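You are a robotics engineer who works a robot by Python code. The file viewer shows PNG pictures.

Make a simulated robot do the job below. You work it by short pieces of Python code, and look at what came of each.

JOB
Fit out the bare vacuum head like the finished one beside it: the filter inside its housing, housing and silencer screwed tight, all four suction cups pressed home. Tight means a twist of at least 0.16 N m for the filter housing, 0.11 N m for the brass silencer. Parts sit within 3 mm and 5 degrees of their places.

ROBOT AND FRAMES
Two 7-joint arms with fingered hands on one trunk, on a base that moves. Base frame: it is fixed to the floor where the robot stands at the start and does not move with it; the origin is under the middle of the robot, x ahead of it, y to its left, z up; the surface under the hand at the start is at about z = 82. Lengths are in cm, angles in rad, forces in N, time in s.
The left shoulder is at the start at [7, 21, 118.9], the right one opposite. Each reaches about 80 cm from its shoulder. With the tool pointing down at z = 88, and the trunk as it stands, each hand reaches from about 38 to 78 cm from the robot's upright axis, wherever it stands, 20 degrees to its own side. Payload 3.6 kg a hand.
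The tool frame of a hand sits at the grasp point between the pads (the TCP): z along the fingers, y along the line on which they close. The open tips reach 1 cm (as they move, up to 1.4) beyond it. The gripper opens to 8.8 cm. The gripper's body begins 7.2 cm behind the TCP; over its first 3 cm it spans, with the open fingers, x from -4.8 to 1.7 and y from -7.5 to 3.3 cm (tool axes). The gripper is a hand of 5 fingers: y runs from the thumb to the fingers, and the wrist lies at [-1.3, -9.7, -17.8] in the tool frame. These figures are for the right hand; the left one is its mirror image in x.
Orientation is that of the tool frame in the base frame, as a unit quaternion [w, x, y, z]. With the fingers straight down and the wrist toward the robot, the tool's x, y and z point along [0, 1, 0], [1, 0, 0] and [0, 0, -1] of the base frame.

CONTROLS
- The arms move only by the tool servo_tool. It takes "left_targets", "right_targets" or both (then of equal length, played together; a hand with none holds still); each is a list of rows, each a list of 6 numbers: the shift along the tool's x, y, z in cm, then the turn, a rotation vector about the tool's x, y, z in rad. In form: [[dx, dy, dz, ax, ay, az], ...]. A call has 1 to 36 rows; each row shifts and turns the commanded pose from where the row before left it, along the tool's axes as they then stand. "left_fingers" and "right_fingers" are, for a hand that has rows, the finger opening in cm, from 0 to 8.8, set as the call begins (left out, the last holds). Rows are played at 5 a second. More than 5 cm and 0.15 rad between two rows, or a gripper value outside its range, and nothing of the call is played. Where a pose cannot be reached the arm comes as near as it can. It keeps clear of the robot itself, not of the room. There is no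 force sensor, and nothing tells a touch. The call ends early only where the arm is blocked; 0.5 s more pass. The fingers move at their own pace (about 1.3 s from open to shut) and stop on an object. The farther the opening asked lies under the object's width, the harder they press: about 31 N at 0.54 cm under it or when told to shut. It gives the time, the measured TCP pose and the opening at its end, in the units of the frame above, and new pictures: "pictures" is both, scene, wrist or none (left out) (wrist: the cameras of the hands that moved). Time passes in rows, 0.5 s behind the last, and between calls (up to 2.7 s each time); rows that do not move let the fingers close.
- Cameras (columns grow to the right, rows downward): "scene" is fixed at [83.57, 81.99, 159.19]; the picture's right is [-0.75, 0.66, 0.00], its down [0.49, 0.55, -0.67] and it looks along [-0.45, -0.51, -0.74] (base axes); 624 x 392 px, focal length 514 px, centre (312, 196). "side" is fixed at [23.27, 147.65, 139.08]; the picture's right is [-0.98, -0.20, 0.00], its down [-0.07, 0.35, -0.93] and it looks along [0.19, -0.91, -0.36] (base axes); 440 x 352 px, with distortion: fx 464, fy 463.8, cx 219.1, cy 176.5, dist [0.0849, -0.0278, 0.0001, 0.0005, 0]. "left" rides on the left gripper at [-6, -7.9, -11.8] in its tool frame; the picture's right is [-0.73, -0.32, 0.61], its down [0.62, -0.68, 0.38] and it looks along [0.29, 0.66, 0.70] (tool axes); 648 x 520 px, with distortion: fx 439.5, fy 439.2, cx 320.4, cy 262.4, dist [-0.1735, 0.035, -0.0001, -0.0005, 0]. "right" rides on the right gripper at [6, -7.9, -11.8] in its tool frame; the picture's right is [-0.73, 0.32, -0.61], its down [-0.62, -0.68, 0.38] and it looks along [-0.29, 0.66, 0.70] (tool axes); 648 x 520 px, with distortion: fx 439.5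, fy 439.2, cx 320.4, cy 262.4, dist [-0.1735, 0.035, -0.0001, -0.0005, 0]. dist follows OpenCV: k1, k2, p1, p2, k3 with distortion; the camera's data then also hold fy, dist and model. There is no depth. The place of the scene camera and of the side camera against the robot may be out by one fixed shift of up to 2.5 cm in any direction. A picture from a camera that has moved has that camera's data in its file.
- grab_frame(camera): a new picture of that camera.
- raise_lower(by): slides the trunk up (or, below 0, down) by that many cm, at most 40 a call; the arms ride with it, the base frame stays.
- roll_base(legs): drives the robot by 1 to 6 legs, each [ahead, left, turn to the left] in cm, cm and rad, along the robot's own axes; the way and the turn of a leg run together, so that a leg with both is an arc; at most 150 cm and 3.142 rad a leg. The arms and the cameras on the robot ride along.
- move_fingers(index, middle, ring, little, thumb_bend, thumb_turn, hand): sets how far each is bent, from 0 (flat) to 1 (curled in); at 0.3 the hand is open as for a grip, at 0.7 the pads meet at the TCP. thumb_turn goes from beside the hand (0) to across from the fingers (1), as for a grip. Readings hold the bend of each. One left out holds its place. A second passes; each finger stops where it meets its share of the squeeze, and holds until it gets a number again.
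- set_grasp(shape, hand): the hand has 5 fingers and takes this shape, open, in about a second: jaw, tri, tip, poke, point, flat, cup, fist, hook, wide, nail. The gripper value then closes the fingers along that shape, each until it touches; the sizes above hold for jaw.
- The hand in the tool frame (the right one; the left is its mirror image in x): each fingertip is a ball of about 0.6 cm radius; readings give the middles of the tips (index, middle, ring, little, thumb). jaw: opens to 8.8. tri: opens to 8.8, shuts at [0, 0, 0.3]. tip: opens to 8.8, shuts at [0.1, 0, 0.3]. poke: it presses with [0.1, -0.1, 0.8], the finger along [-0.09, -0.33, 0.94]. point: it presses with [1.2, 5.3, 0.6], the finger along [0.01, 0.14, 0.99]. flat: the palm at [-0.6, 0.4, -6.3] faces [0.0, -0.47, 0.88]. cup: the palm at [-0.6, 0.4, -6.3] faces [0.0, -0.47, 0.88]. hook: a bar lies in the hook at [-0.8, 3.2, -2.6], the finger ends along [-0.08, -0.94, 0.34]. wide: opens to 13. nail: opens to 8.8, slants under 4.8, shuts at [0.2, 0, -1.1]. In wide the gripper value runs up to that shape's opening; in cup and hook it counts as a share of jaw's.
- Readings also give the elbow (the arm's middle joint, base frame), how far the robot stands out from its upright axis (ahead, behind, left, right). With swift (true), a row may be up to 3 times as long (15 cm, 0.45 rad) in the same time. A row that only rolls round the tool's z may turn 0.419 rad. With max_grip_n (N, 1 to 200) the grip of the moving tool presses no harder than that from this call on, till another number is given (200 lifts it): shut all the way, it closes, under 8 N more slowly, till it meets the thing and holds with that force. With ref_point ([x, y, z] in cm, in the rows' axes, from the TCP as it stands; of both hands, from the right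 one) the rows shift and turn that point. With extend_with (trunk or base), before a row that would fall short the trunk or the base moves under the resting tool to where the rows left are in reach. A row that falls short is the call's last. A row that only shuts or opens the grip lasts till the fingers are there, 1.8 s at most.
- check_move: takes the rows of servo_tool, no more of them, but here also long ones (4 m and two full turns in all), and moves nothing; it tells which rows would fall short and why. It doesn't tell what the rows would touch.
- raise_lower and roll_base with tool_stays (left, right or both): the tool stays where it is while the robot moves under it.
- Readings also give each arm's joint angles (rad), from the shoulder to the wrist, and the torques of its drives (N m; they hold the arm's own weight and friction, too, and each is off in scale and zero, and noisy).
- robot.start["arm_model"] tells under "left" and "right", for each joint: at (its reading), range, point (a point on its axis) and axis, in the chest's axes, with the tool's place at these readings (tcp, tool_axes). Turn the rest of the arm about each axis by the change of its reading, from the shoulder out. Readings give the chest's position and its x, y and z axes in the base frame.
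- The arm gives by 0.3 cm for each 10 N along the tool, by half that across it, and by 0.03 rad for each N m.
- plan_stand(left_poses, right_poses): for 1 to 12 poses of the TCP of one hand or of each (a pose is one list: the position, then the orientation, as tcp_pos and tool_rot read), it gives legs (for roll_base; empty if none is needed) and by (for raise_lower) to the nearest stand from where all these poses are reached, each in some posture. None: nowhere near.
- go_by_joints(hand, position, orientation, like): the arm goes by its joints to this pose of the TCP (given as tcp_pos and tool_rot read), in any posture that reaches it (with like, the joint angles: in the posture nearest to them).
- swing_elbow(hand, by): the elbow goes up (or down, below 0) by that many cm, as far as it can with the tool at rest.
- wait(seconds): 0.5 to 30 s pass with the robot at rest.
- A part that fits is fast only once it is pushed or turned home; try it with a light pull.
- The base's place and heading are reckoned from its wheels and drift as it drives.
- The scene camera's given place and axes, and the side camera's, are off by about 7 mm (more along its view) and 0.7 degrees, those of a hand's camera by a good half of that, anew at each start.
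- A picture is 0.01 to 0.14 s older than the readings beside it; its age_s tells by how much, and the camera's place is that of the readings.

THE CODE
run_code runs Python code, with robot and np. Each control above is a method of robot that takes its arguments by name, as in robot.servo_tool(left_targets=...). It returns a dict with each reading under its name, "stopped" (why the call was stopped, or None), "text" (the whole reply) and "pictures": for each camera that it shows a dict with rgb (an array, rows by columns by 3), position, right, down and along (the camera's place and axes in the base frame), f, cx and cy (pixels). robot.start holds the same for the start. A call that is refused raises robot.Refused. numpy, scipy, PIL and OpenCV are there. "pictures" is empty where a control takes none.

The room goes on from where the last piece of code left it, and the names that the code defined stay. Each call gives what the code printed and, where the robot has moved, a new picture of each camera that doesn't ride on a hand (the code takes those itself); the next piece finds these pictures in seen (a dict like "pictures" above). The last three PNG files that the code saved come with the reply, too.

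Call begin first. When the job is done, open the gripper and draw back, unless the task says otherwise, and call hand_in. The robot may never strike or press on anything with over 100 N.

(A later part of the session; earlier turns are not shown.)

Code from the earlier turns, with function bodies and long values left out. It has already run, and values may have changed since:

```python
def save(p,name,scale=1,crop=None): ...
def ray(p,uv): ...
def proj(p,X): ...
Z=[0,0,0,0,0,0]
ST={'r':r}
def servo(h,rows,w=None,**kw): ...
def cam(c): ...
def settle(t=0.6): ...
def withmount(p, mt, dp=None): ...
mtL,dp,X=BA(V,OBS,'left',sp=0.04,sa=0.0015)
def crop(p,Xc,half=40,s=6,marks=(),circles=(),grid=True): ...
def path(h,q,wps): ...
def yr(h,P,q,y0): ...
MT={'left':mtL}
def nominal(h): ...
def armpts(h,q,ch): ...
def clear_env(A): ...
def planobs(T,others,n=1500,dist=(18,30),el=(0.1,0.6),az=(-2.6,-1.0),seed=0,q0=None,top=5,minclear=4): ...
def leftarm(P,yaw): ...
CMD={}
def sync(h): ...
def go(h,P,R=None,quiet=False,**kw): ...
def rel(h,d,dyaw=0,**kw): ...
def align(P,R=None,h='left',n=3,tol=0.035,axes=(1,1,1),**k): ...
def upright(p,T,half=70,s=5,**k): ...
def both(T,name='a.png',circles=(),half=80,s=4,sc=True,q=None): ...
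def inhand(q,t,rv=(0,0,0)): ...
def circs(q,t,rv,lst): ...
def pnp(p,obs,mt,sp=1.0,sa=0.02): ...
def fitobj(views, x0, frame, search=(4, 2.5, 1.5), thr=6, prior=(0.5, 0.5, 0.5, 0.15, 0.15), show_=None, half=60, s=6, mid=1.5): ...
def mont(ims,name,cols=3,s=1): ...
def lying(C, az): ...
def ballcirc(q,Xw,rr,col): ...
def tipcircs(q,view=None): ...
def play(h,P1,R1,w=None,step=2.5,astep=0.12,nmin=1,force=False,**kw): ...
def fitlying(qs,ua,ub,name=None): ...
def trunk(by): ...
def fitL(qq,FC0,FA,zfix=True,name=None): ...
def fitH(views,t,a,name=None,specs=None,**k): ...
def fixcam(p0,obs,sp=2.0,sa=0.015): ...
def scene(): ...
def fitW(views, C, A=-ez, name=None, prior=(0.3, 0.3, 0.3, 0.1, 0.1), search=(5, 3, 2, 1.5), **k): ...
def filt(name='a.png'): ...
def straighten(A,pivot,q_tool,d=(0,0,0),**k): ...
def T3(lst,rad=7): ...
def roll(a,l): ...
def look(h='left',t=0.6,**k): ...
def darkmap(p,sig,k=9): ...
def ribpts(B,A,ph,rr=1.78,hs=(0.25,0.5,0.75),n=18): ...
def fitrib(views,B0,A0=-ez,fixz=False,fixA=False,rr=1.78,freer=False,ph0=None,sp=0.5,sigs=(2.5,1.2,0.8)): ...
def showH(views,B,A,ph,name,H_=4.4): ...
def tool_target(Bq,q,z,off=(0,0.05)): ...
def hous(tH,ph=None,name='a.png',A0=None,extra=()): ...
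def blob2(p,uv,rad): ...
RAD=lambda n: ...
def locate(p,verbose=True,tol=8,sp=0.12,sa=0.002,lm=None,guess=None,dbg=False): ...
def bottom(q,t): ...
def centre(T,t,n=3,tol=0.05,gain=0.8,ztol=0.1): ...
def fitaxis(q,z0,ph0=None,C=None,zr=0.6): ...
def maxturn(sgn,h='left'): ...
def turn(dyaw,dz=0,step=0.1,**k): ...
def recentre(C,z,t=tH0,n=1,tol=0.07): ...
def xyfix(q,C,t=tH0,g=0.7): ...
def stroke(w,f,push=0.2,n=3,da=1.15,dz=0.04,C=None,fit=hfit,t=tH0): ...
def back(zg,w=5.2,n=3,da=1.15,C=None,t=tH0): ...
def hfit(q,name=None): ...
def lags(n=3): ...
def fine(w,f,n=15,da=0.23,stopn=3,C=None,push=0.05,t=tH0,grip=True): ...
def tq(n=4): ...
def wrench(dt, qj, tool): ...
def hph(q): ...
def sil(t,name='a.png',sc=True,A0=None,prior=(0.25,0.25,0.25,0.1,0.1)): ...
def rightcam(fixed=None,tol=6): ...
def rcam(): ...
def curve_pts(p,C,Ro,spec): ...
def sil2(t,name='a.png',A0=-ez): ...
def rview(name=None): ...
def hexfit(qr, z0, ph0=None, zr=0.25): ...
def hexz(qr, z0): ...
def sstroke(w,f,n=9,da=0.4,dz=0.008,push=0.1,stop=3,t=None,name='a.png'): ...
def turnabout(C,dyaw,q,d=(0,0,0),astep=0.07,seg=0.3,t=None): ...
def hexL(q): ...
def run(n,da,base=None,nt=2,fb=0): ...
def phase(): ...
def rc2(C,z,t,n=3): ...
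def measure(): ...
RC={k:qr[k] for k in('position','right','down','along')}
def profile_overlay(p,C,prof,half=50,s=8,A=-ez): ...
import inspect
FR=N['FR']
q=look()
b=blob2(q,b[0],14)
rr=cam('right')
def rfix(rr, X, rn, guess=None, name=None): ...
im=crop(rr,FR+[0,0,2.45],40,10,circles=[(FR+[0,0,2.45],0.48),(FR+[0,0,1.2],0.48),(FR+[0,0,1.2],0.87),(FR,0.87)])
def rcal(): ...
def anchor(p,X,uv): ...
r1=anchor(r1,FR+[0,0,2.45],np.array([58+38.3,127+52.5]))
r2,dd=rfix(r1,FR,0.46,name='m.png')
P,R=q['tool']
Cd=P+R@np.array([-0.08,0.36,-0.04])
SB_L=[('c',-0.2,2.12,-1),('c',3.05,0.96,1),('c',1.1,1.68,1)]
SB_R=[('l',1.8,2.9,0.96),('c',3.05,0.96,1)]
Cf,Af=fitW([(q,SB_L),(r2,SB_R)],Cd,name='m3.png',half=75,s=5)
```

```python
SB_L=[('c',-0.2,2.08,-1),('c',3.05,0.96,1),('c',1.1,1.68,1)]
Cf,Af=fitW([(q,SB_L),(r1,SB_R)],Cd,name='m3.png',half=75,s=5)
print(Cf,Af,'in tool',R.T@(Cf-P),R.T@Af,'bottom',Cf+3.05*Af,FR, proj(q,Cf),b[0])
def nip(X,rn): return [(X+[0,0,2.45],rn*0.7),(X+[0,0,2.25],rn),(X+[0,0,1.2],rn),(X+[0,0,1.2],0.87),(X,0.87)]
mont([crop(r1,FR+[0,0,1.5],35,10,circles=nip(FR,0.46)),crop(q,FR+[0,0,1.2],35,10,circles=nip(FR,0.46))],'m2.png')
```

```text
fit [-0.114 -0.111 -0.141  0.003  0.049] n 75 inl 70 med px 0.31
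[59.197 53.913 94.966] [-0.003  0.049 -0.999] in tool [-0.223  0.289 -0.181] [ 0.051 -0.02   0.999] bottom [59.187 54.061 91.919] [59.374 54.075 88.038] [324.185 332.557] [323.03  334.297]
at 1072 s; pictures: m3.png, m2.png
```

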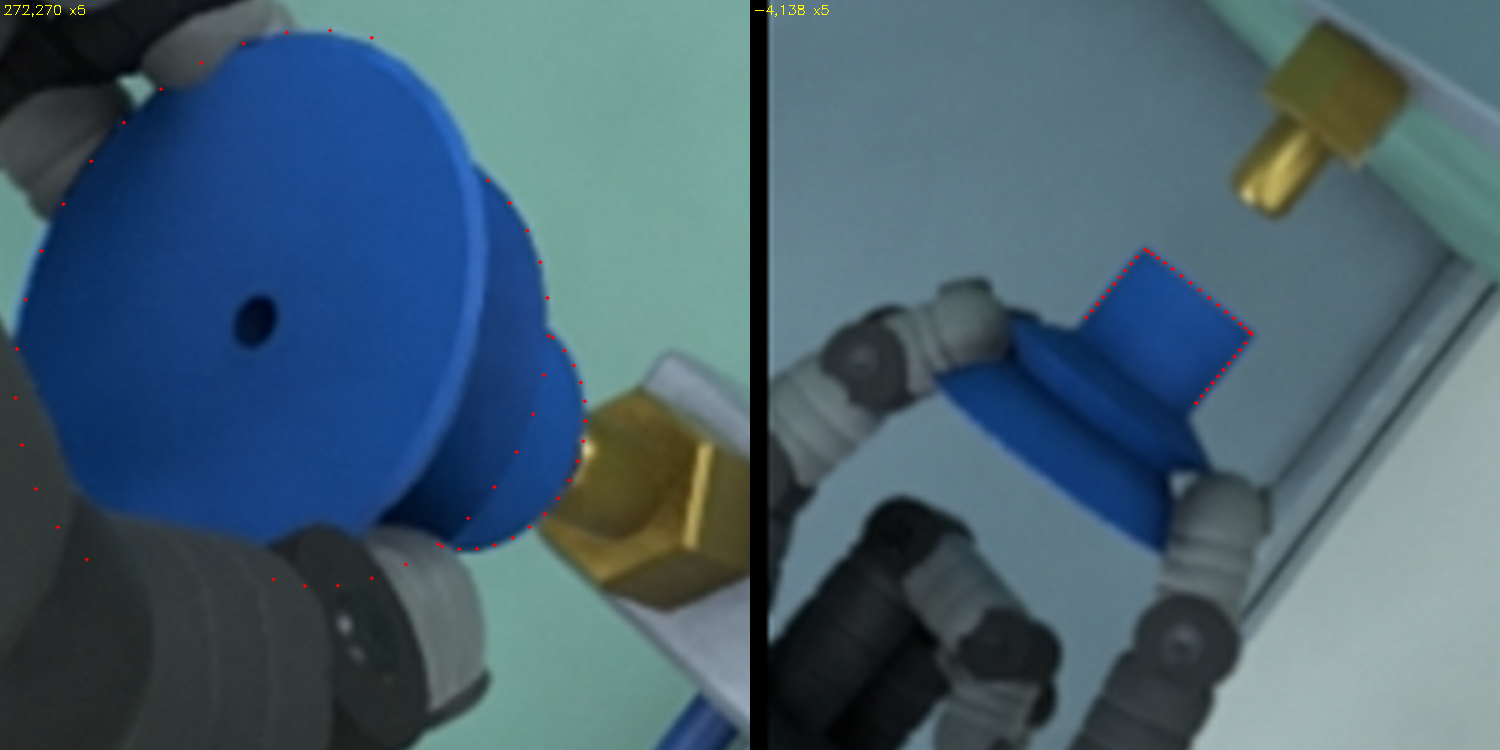

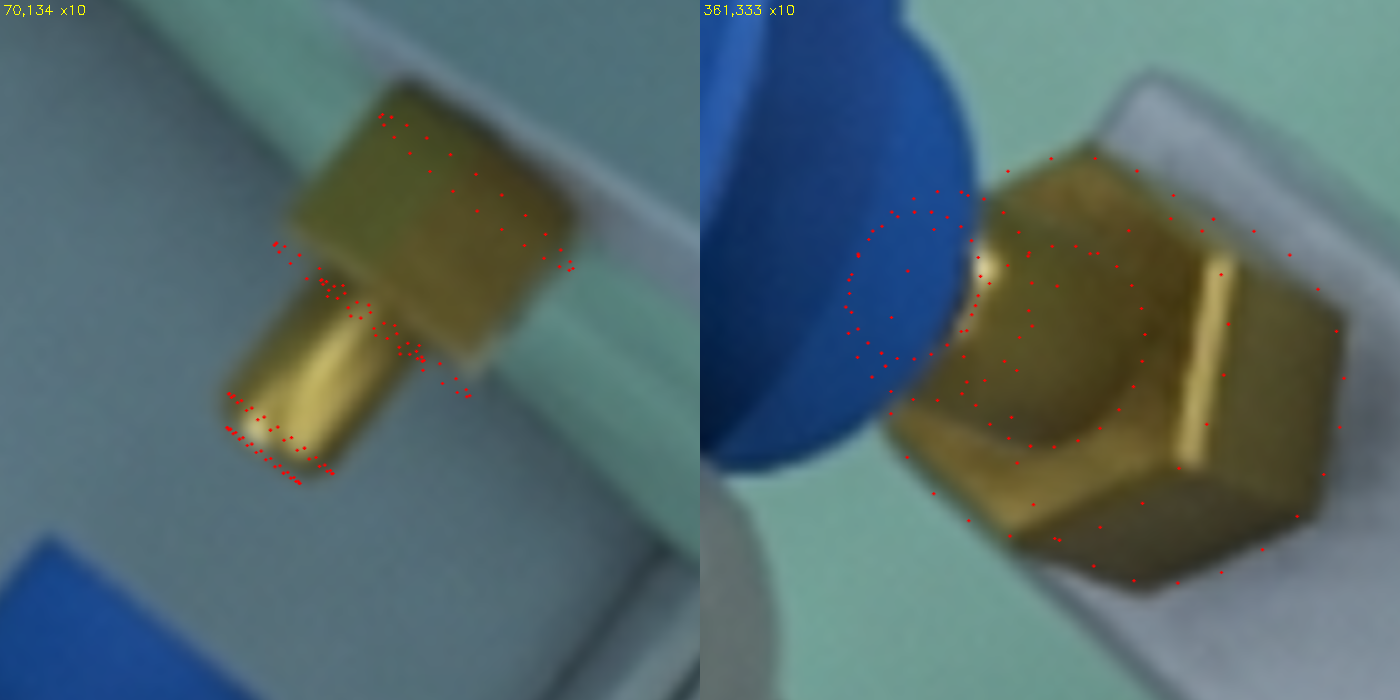

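```python
r1=anchor(r1,FR+[0,0,1.2],np.array([108.0,163.4]))
Cf,Af=fitW([(q,SB_L),(r1,SB_R)],Cf+[0,0,0.2],name='m3.png',half=75,s=5)
print(Cf,Af,'in tool',R.T@(Cf-P),R.T@Af,'bottom',Cf+3.05*Af,FR, proj(q,Cf),b[0])
def nip(X,rn): return [(X+[0,0,2.7],rn*0.7),(X+[0,0,2.5],rn),(X+[0,0,1.2],rn),(X+[0,0,1.2],0.87),(X,0.87)]
mont([crop(r1,FR+[0,0,1.5],35,10,circles=nip(FR,0.46)),crop(q,FR+[0,0,1.2],35,10,circles=nip(FR,0.46))],'m2.png')
```

```text
anchor [-0.048  0.055  0.184]
 fit [ 0.002 -0.129  0.026 -0.002  0.035] n 75 inl 70 med px 0.30
[59.067 53.915 95.14 ] [ 0.002  0.035 -0.999] in tool [-0.261  0.165 -0.355] [ 0.039 -0.011  0.999] bottom [59.074 54.021 92.091] [59.374 54.075 88.038] [323.104 333.384] [323.03  334.297]
at 1072 s; pictures: m3.png, m2.png
```

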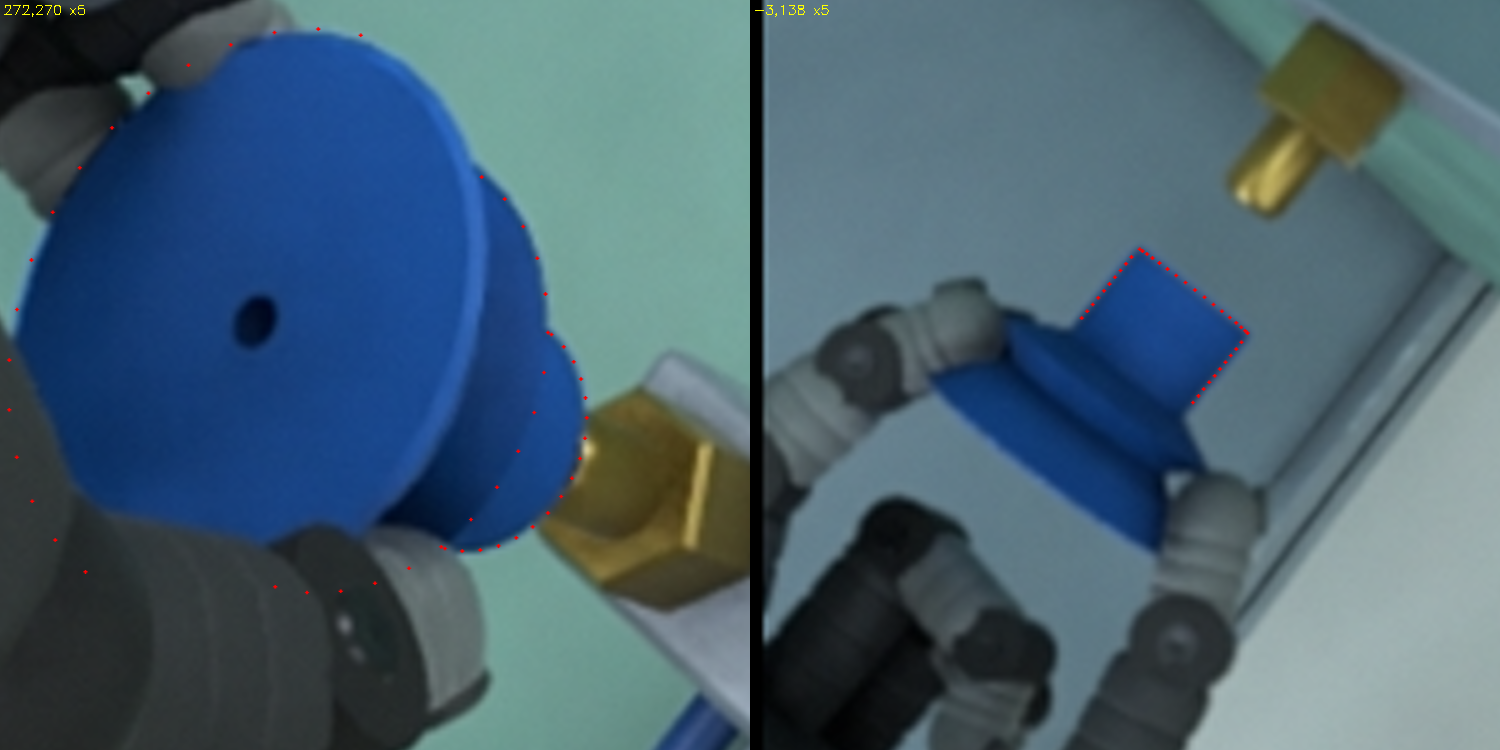

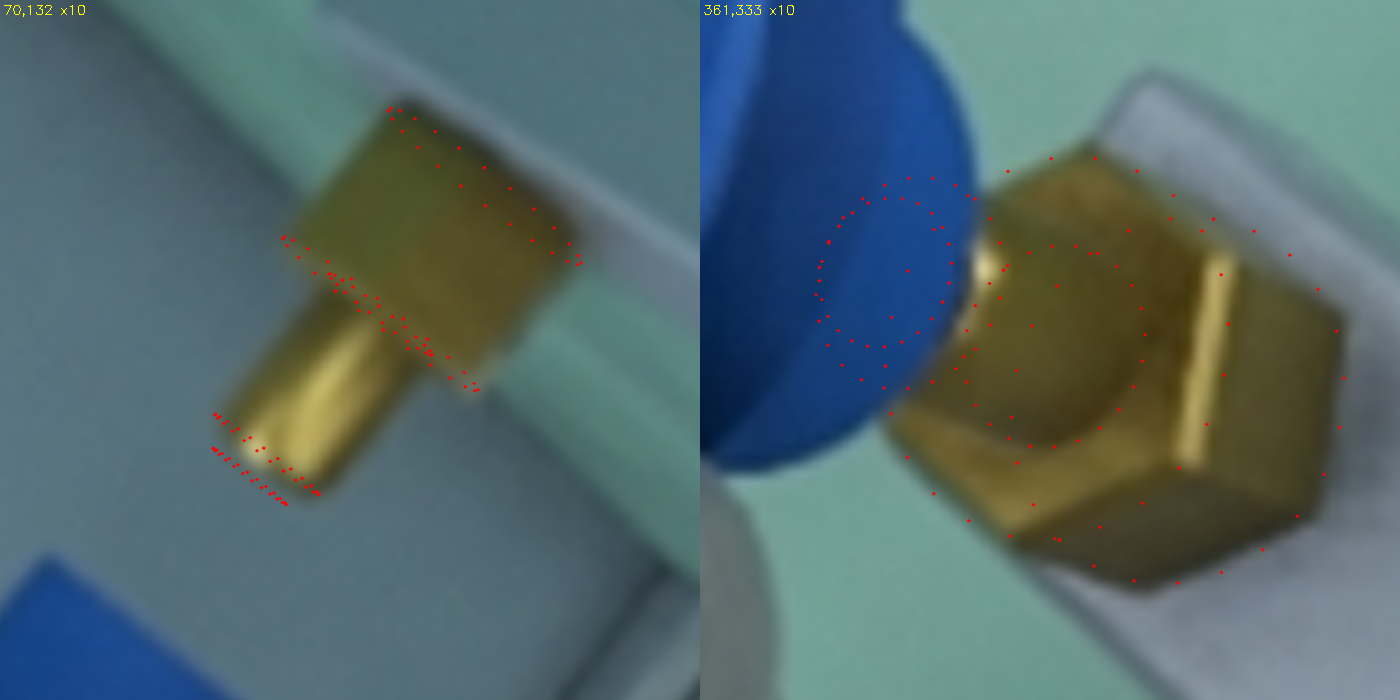

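```python
tB=np.array([-0.12,0.15,2.73]); aB=np.array([0.042,-0.013,1.0])
Bt=bottom(q,tB); print(Bt)
straighten(R@aB/np.linalg.norm(aB),Bt,P,d=(FR[0]-Bt[0],FR[1]-Bt[1],-0.4),step=0.4)
q=centre([FR[0],FR[1],91.1],tB,n=3)
RP=dict(position=r1['position'],right=r1['right'],down=r1['down'],along=r1['along']); print(RC.keys())
RC={k:r1[k] for k in RC}
rr=rcam()
def views(q,rr,X,h=3.0): mont([upright(rr,X+[0,0,h],50,8),upright(q,X+[0,0,h-0.8],80,5)],'m2.png',2)
views(q,rr,FR)
```

```text
[59.098 54.036 92.054]
left t 1072.5 P [59.35 54.33 94.46] yaw -0.305 zaxis [-0.001 -0.043 -0.999] w 2.88 stop None
  err [-0.059 -0.005 -0.643] n 3
  err [-0.052  0.055 -0.099] n 3
  err [ 0.064  0.132 -0.053] n 3
  err [-0.062 -0.102 -0.058] n 3
dict_keys(['position', 'right', 'down', 'along'])
at 1077 s; pictures: scene, side, m2.png
```

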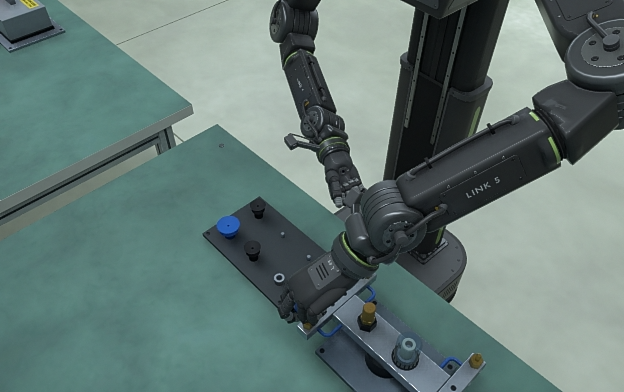

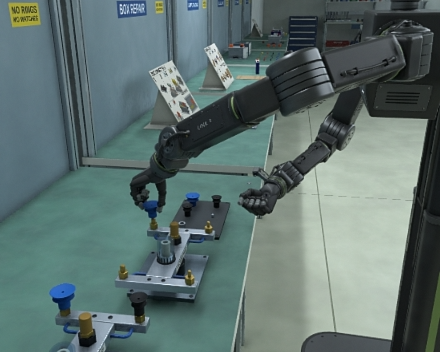

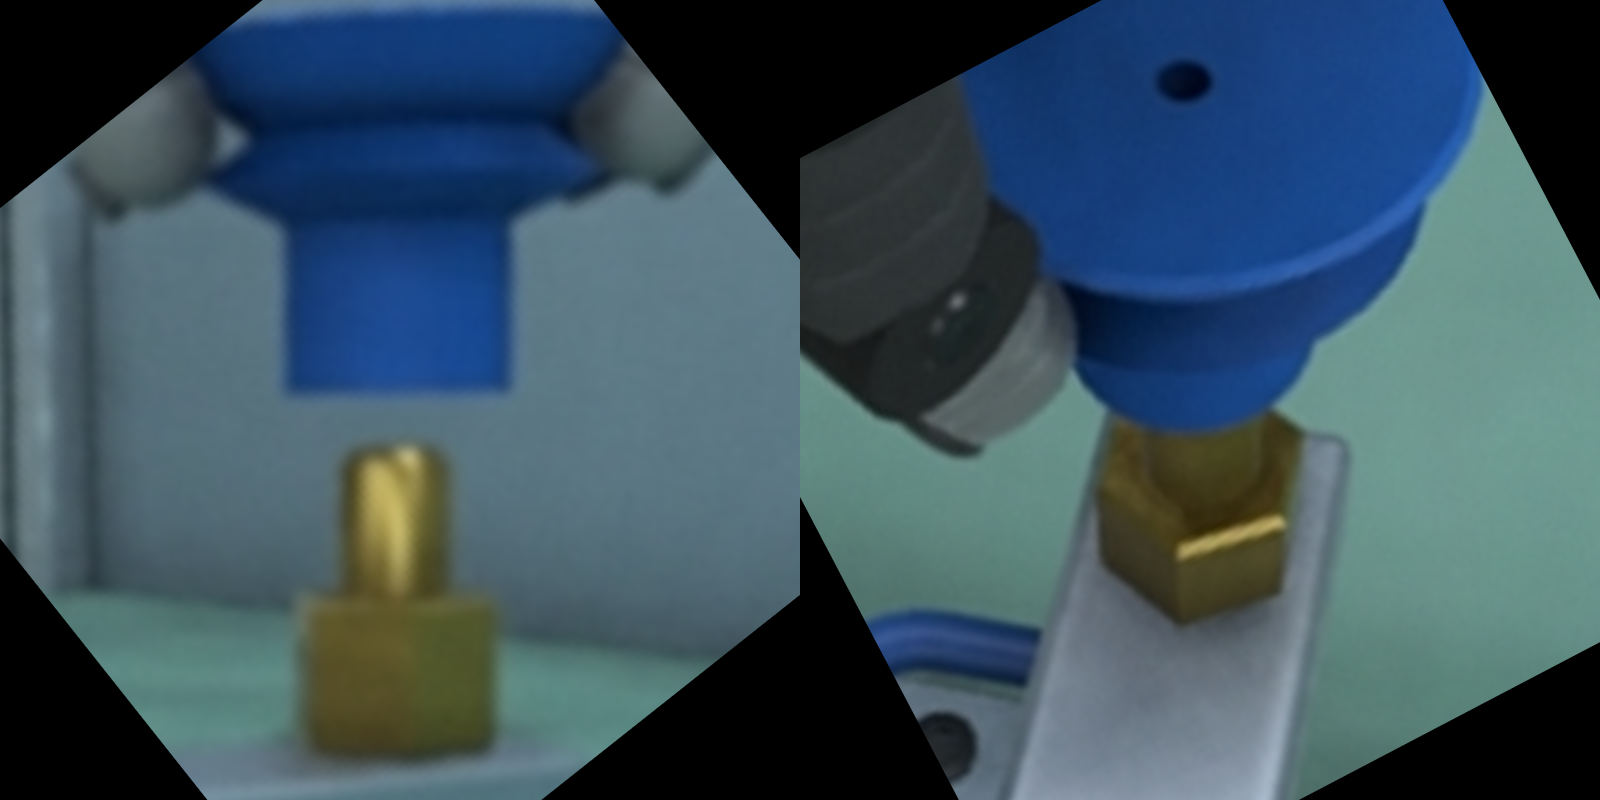

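```python
dot0=b[0].copy()
def state(tag=''):
    global q
    q=look(t=0.5,verbose=False);bb=blob2(q,dot0,14);r=ST['r']
    print(tag,'bottom',bottom(q,tB)-X,'cmdz %.2f'%CMD['left'][0][2],'dot',None if bb is None else bb[0]-dot0,'w',r['left_width'],'n',q['nobs']);return q
X=FR
tq0=tq(3) 
rel('left',[-0.03,-0.05,-0.3],quiet=True,step=0.15); state()
rel('left',[0,0,-0.3],quiet=True,step=0.15); state()
ra=rcam()
rel('left',[0,0,-0.3],quiet=True,step=0.15); state()
rr=rcam(); views(q,rr,FR)
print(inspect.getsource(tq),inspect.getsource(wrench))
```

```text
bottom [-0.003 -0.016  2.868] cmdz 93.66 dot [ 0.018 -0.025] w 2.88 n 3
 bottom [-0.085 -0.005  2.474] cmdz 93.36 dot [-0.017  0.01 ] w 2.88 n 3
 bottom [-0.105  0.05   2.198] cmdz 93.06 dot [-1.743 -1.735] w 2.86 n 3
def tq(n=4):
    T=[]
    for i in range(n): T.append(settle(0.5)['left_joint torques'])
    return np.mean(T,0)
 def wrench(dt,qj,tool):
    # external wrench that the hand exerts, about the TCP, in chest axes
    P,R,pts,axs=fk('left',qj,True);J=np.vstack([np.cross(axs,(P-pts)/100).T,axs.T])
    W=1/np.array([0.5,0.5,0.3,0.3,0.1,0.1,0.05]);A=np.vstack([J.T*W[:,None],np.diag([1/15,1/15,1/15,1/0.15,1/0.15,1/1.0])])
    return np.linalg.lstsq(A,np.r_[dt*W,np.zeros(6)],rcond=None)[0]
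at 1082 s; pictures: scene, side, m2.png
```

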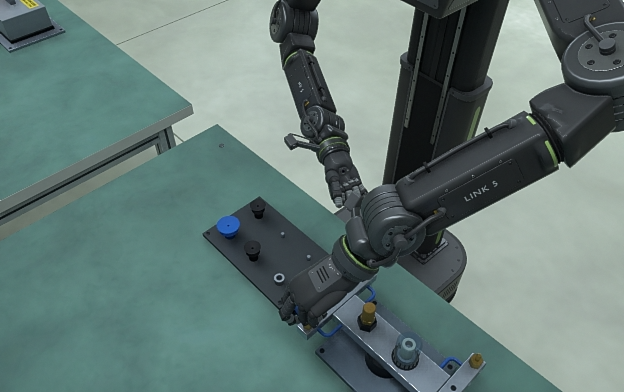

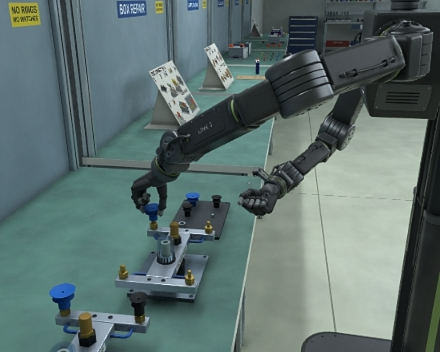

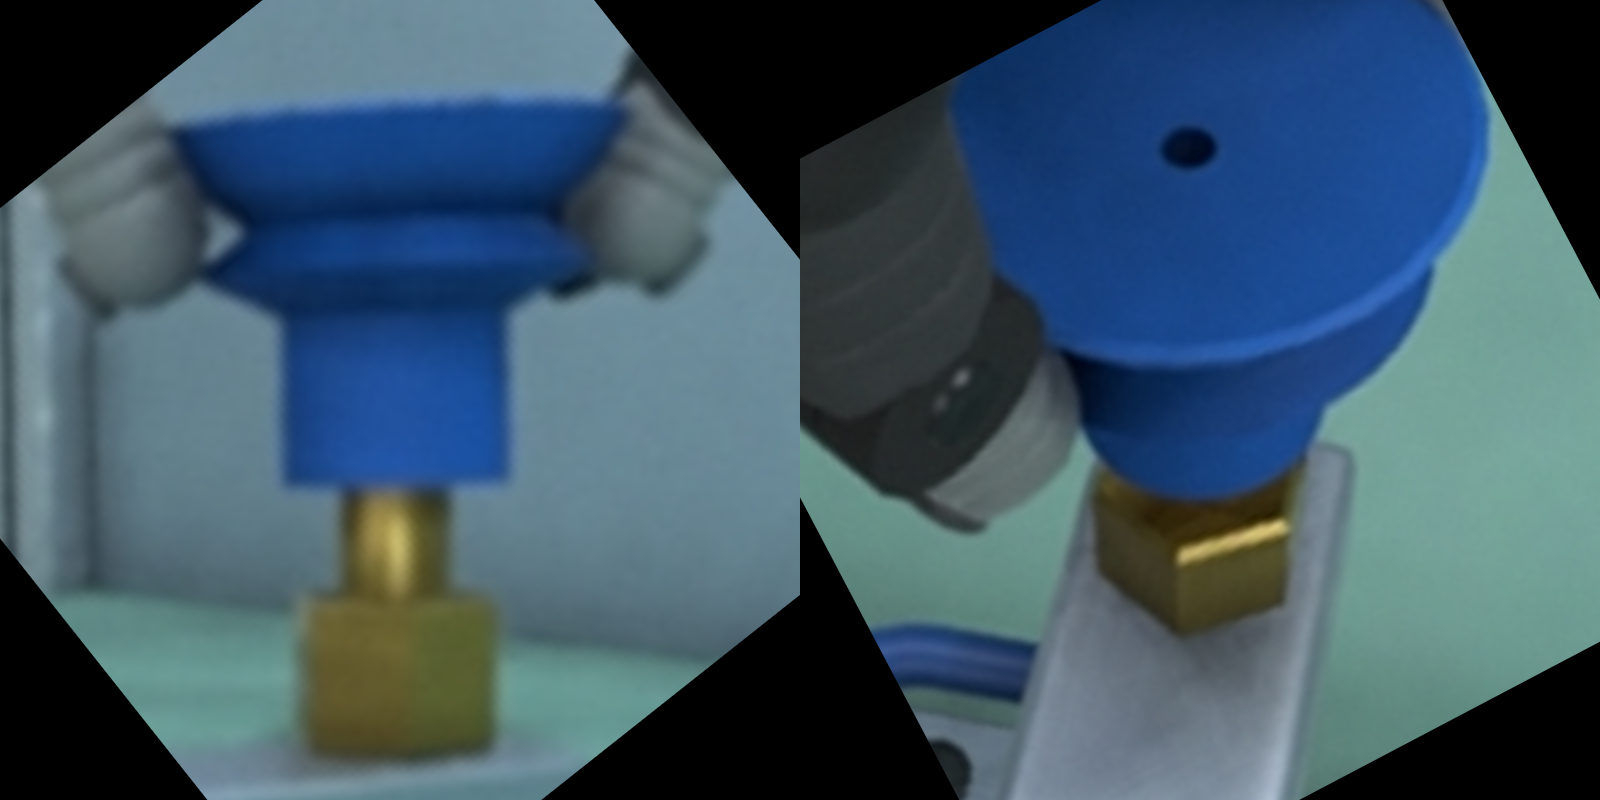

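```python
ims=[]
for d in ([0.06,-0.03,-0.25],[0,0,-0.25]):
    rel('left',d,quiet=True,step=0.15); state(); rr=rcam(); ims.append(upright(rr,FR+[0,0,3],50,7))
    print(wrench(tq(2)-tq0,ST['r']['left_joint angles'],None))
mont(ims,'m2.png',2)
```

```text
bottom [0.018 0.004 2.01 ] cmdz 92.81 dot [-2.745 -2.657] w 2.95 n 3
[-0.25   0.053 -2.14  -0.009 -0.017  0.001]
 bottom [ 0.015 -0.013  1.8  ] cmdz 92.56 dot None w 3.09 n 3
[-1.96   0.858 -2.935 -0.027 -0.018 -0.029]
at 1087 s; pictures: scene, side, m2.png
```

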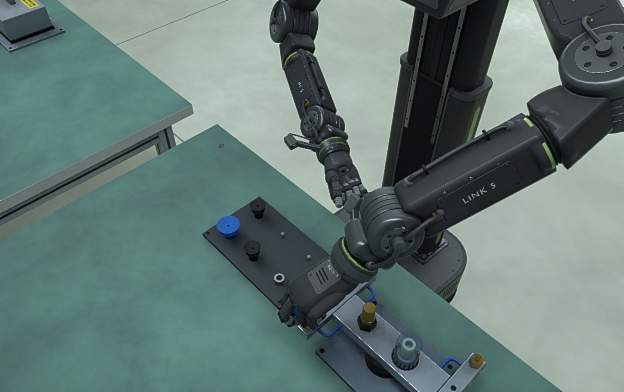

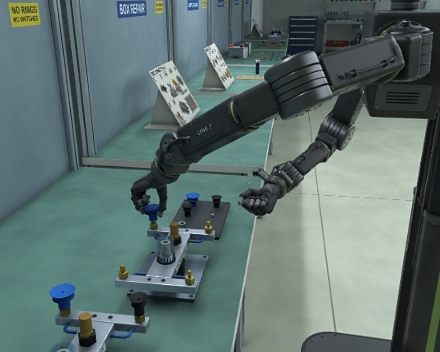

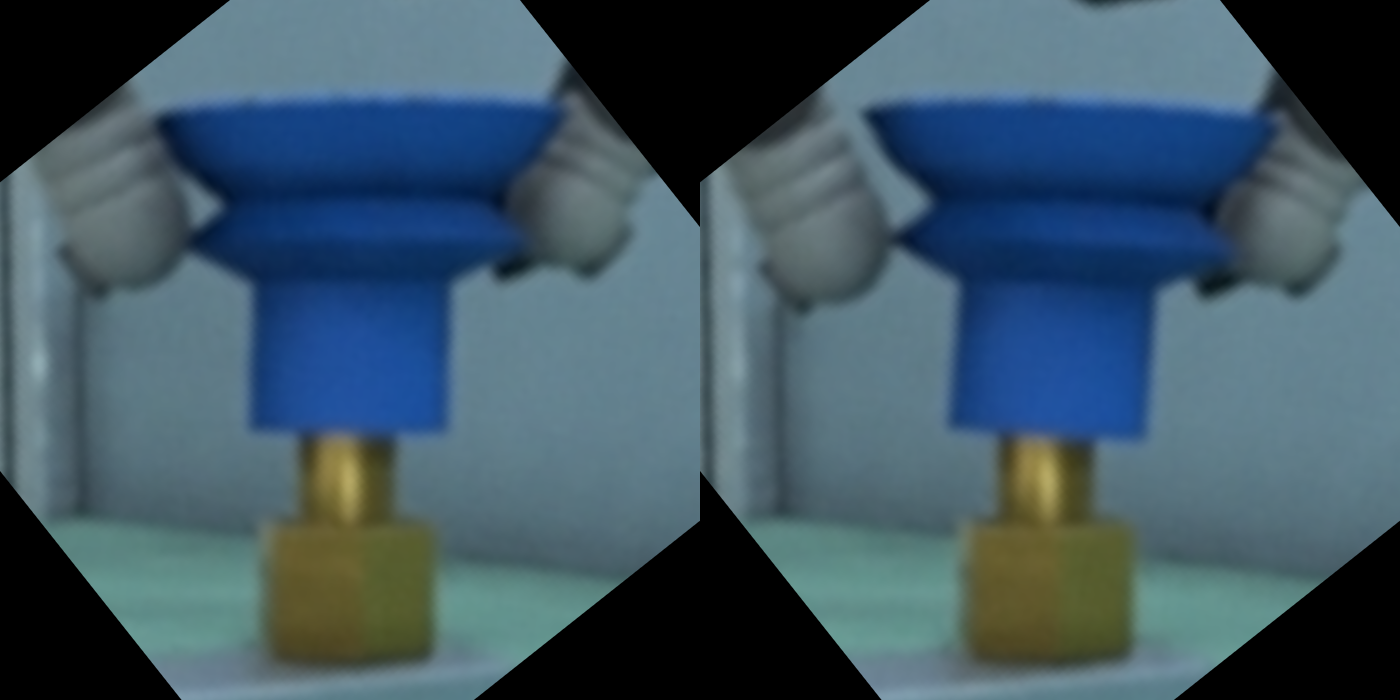

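```python
ims=[]
rel('left',[0,0,0.3],quiet=True,step=0.15); state(); ims.append(upright(rcam(),FR+[0,0,3],55,5))
servo('left',[Z]*4,w=3.6); settle(0.5); ims.append(upright(rcam(),FR+[0,0,3],55,5))
servo('left',[Z]*5,w=5.6); state(); ims.append(upright(rcam(),FR+[0,0,3],55,5))
mont(ims,'m2.png',3); save(q,'l.png')
```

```text
bottom [0.054 0.032 1.923] cmdz 92.86 dot [-4.203 -5.177] w 3.07 n 3
 bottom [0.055 0.035 1.922] cmdz 92.86 dot [-4.263 -5.224] w 5.43 n 3
at 1092 s; pictures: scene, side, m2.png, l.png
```

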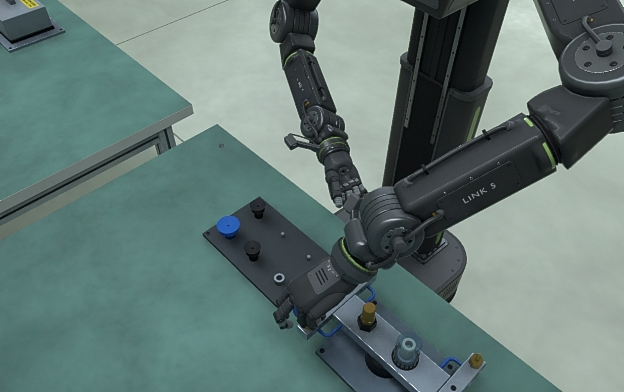

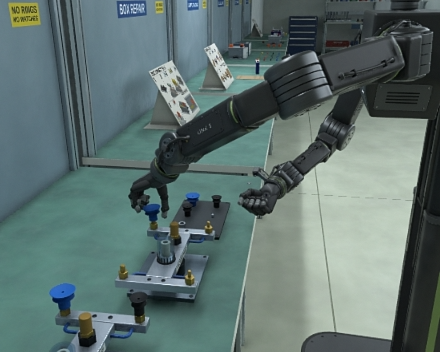

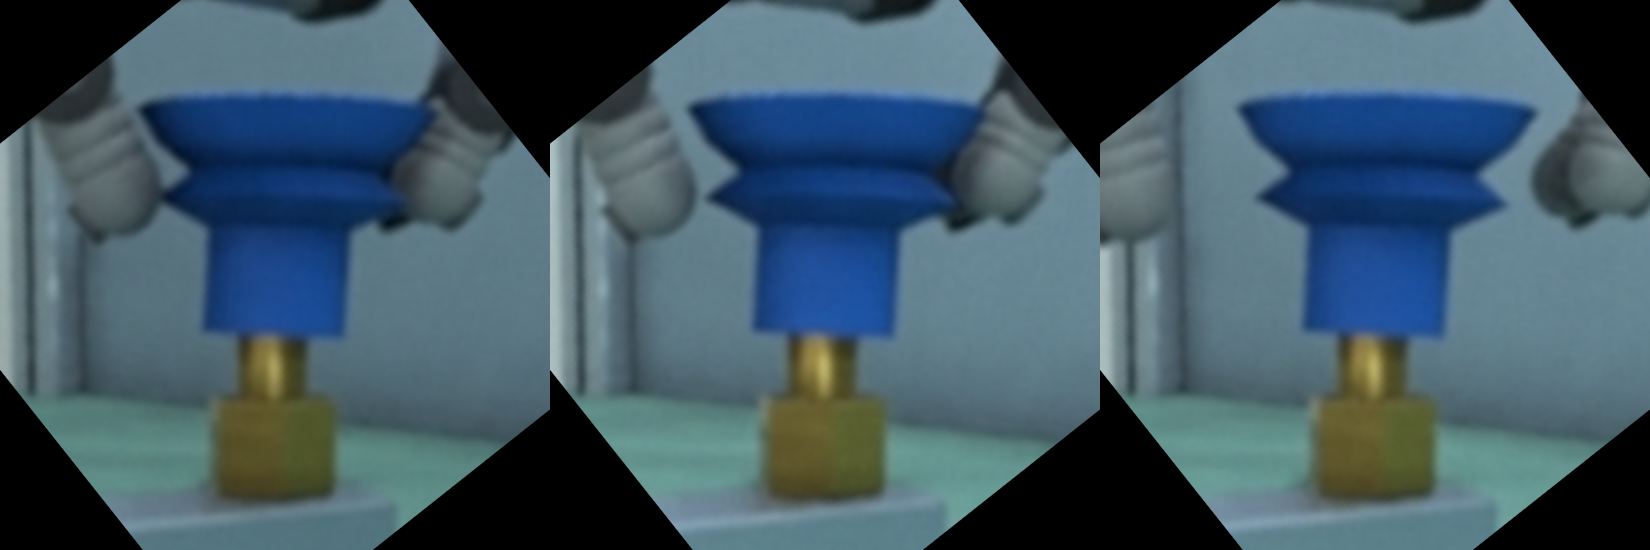

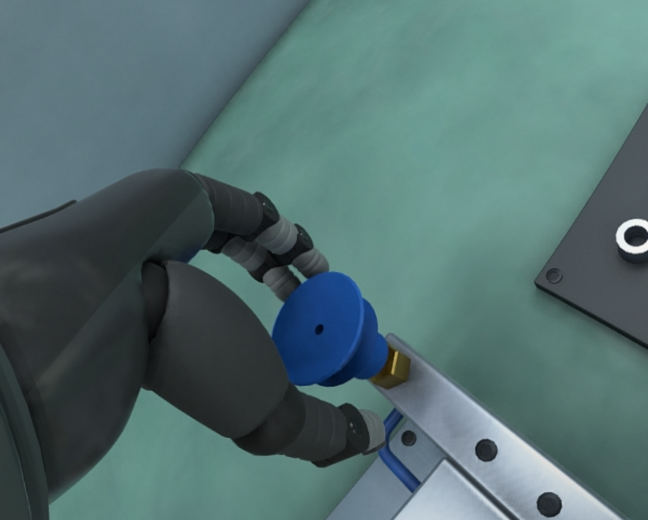

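```python
rel('left',[0,0,3.2],step=0.8,quiet=True)
CMD['left']=(CMD['left'][0],CMD['left'][1])
go('left',CMD['left'][0]+[0,-0.1,0],-0.3,quiet=True)
servo('left',[Z]*9,w=0.0,max_grip_n=20); r=ST['r']; print(r['left_width'],r['left_fingertips'])
q=look(); 
Cf,Af=fitW([(q,SB_L),(rcam(),SB_R)],FR+[0.05,-0.05,5.07],name='m3.png',half=75,s=5)
print(Cf-FR,Af)
save(q,'l.png')
```

```text
0.02 [[-0.45, -0.19, 0.07], [0.84, -0.8, -0.34], [2.17, -0.38, -5.48], [3.17, -0.52, -5.87], [0.02, 1.3, -0.65]]
 loc left ['b1', 'h1', 'h2'] 0.11 dp [-0.057 -0.029 -0.034] tool [59.271 54.317 95.821] z [-0.002 -0.01 ] yaw -0.306
 fit [ 0.037  0.054 -0.179  0.046  0.   ] n 76 inl 71 med px 0.28
[ 0.104 -0.013  5.249] [-0.046  0.    -0.999]
at 1100 s; pictures: scene, side, m3.png, l.png
```

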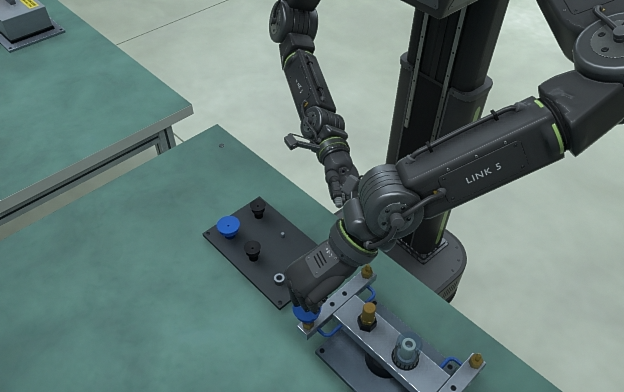

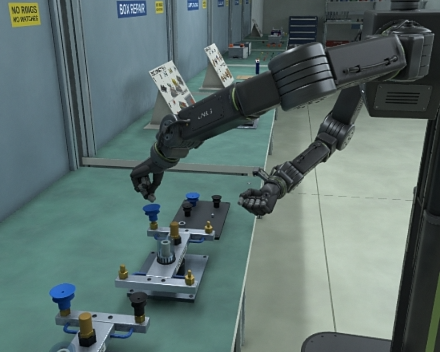

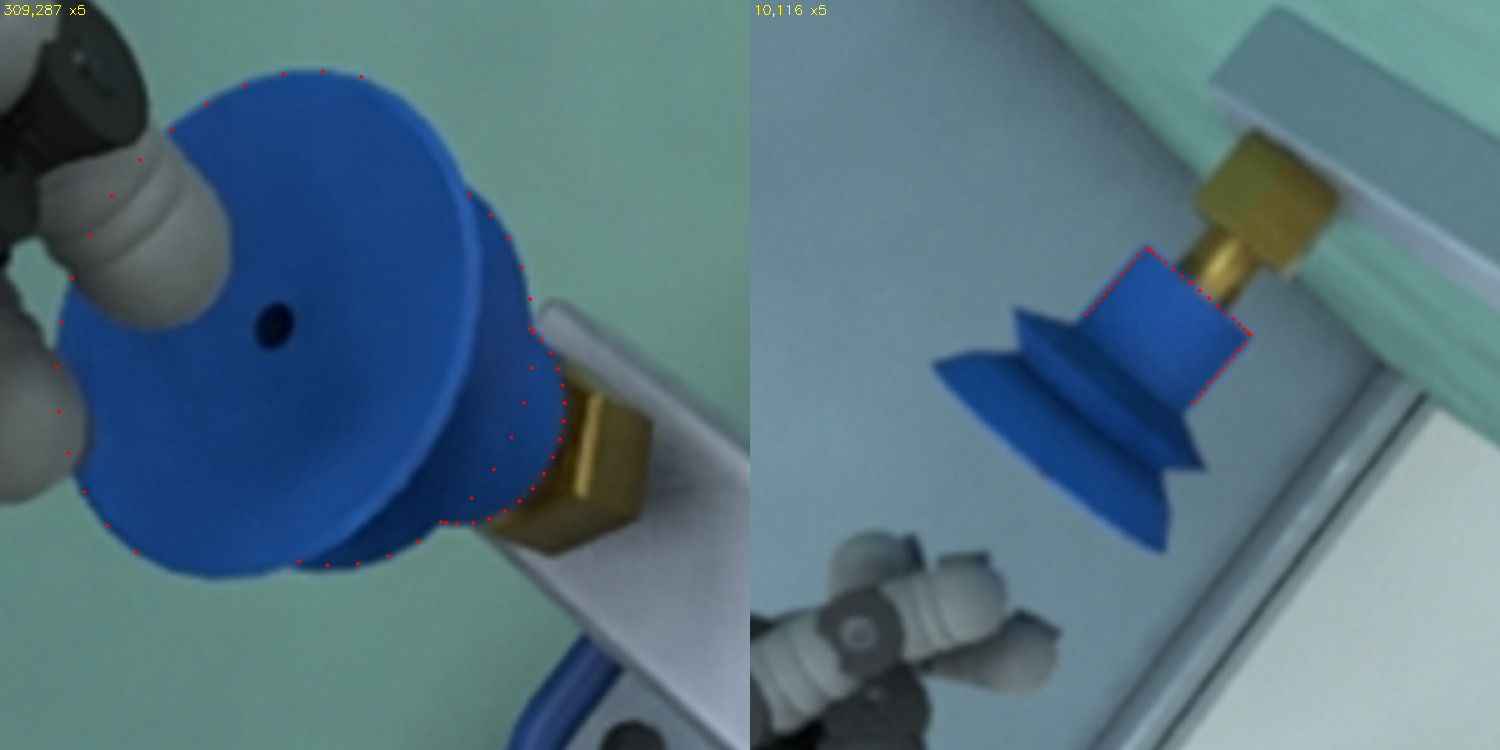

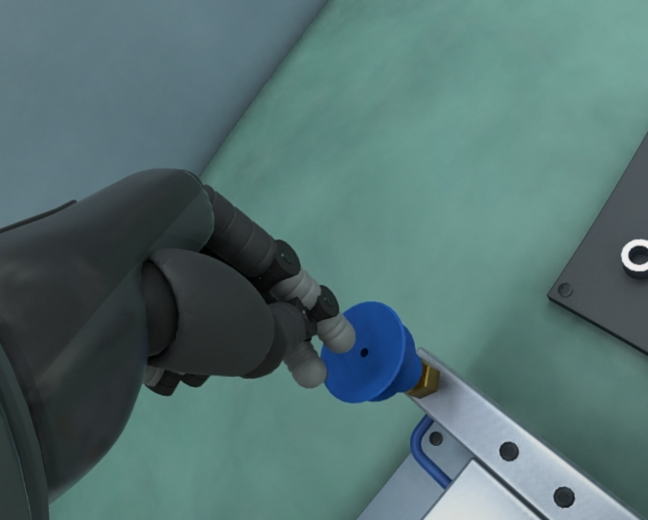

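```python
rel('left',[0,0,1.5],quiet=True)
servo('left',[Z]*6,w=3.0)
r=robot.set_grasp(shape='poke',hand='left'); ST['r']=r; r=settle(0.6); print(r['left_width'],r['left_fingertips'],r['left_bend'])
q=look(); rr=rcam()
mont([q['rgb'],upright(rr,FR+[0,0,6.5],87,3)],'m.png',2)
```

```text
0.0 [[-0.27, -0.63, -0.03], [0.83, -0.3, -4.02], [2.09, -0.59, -4.57], [3.1, -0.8, -5.21], [-1.23, 0.99, -3.32]] [0.73, 0.93, 0.95, 0.96, 1.0, 0.88]
 loc left ['b1', 'h1', 'h2'] 0.18 dp [-0.068 -0.053  0.063] tool [59.201 54.333 97.254] z [-0.002 -0.009] yaw -0.308
at 1110 s; pictures: scene, side, m.png
```

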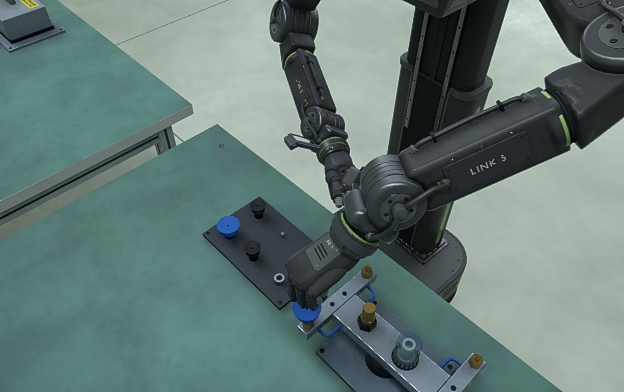

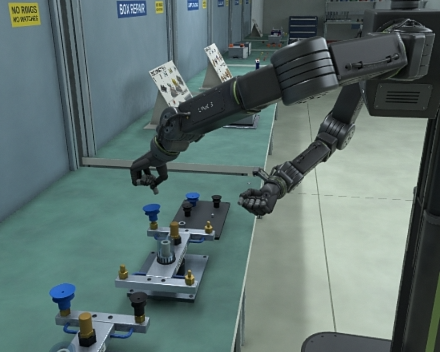

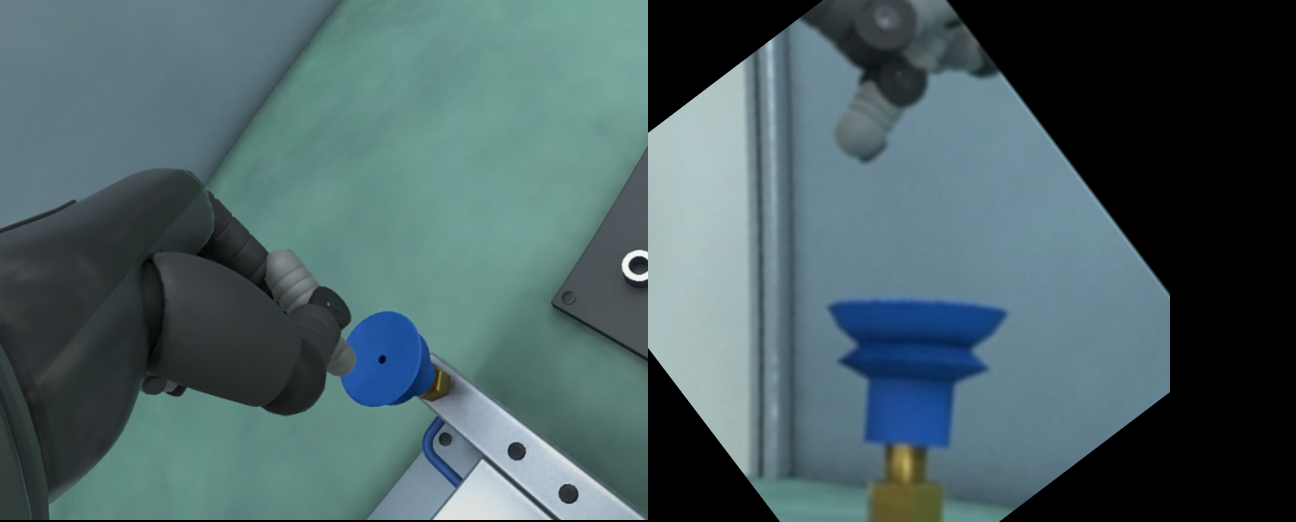

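```python
r=robot.set_grasp(shape='tri',hand='left'); ST['r']=r; settle(0.5)
servo('left',[Z]*8,w=2.0,max_grip_n=31); servo('left',[Z]*5,w=0.9); r=settle(0.6); print(r['left_width'],r['left_fingertips'],r['left_bend'])
tP=np.array([-0.1,0.1,0.9])
rel('left',[0.1,-0.2,-2.0],quiet=True,step=0.7)
q=centre(FR+[0.1,0,6.0],tP,n=3); rr=rcam()
mont([crop(q,FR+[0,0,5.2],80,5),upright(rr,FR+[0,0,4.5],66,6)],'m.png',2)
```

```text
0.89 [[-0.73, 0.98, 0.28], [0.82, 0.98, 0.37], [2.08, -0.61, -4.66], [3.11, -0.7, -5.23], [-0.02, -1.1, 0.16]] [0.66, 0.66, 0.95, 0.96, 0.65, 1.0]
  err [ 0.158  0.026 -0.374] n 3
  err [-0.17   0.041 -0.101] n 3
  err [-0.001 -0.034 -0.044] n 3
at 1120 s; pictures: scene, side, m.png
```

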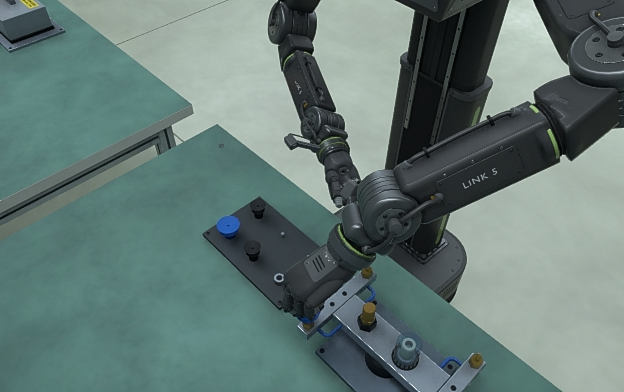

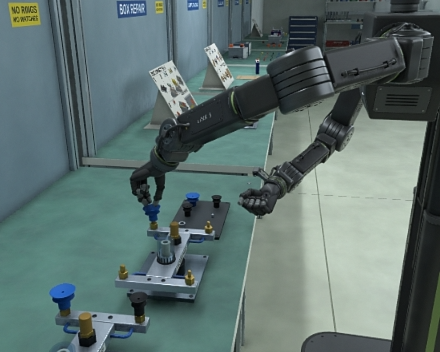

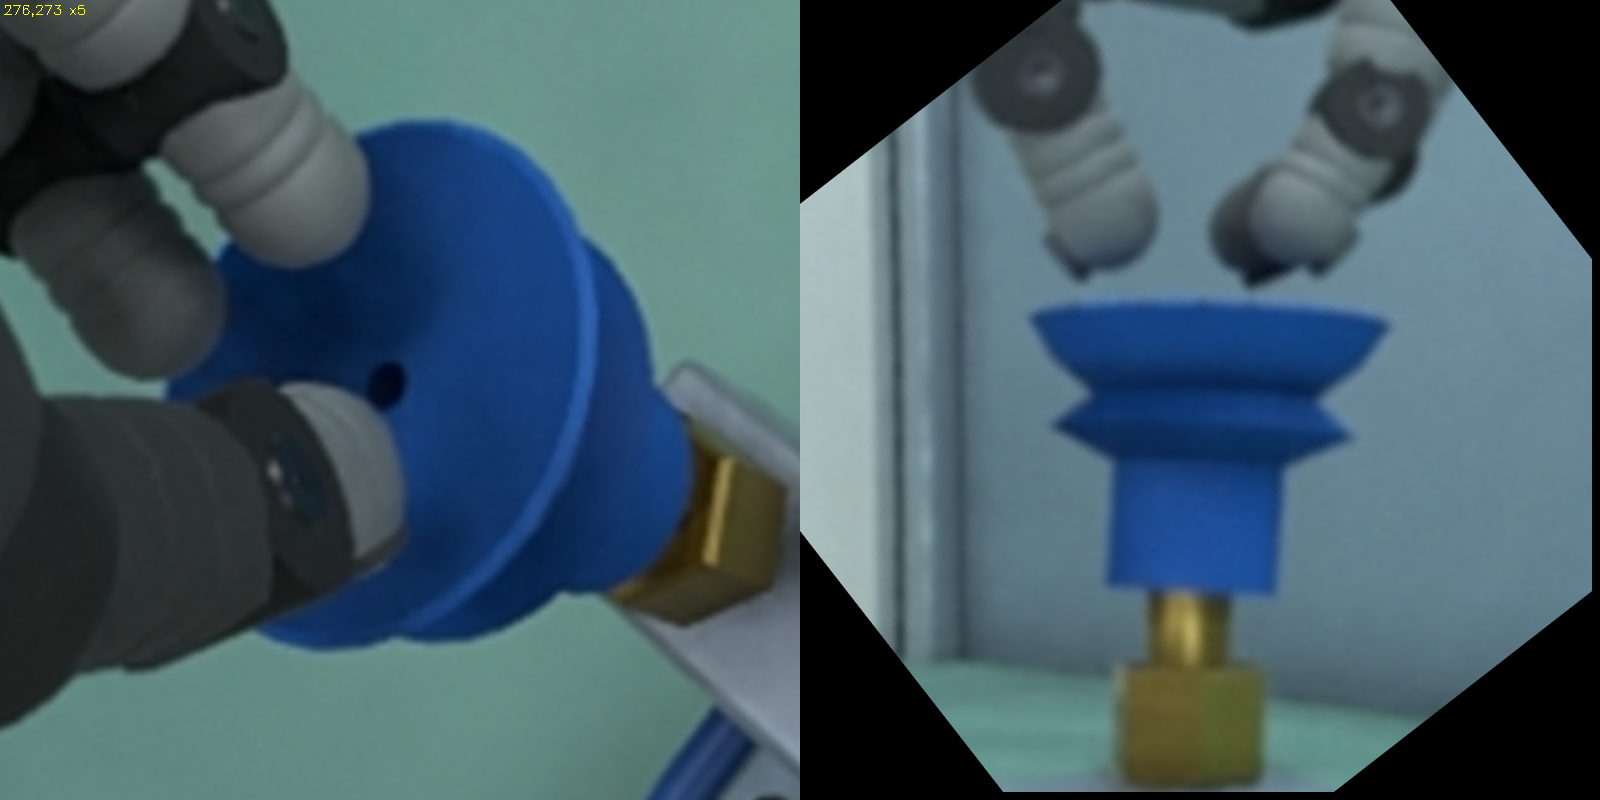

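```python
def pstep(d,ims,h=3.5,half=55,s=5):
    global q
    rel('left',d,quiet=True,step=0.15)
    t_=tq(2); q=look(t=0,verbose=False); r=ST['r']
    W=wrench(t_-tq0,r['left_joint angles'],None)
    print('tip',bottom(q,tP)-X,'cmd-true z %.2f'%(CMD['left'][0][2]-q['tool'][0][2]),'F',W[:3].round(1),'w',r['left_width'],'tips',np.array(r['left_fingertips'])[[0,1,4]].round(2).tolist(),r['stopped'])
    ims.append(upright(rcam(),X+[0,0,h],half,s)); return W
rel('left',[0,0,-0.15],quiet=True); tq0=tq(3)
ims=[]
for d in ([0,0,-0.35],[-0.03,0,-0.3],[-0.03,0,-0.3]):
    W=pstep(d,ims)
mont(ims,'m2.png',3)
```

```text
tip [0.124 0.003 5.591] cmd-true z 0.15 F [ 1.4 -0.4 -2.8] w 0.58 tips [[-0.73, 0.98, 0.28], [0.82, 0.98, 0.37], [0.02, -1.2, 0.37]] None
tip [ 0.122 -0.015  5.479] cmd-true z -0.04 F [-0.8  0.6 -4.1] w 1.0 tips [[-0.73, 0.98, 0.28], [0.63, 1.1, 0.26], [0.04, -1.19, 0.26]] None
tip [ 0.106 -0.044  5.24 ] cmd-true z -0.10 F [ 0.7 -0.  -5.3] w 0.86 tips [[-0.78, 0.97, 0.44], [0.67, 1.07, 0.3], [0.01, -1.08, 0.16]] None
at 1128 s; pictures: scene, side, m2.png
```

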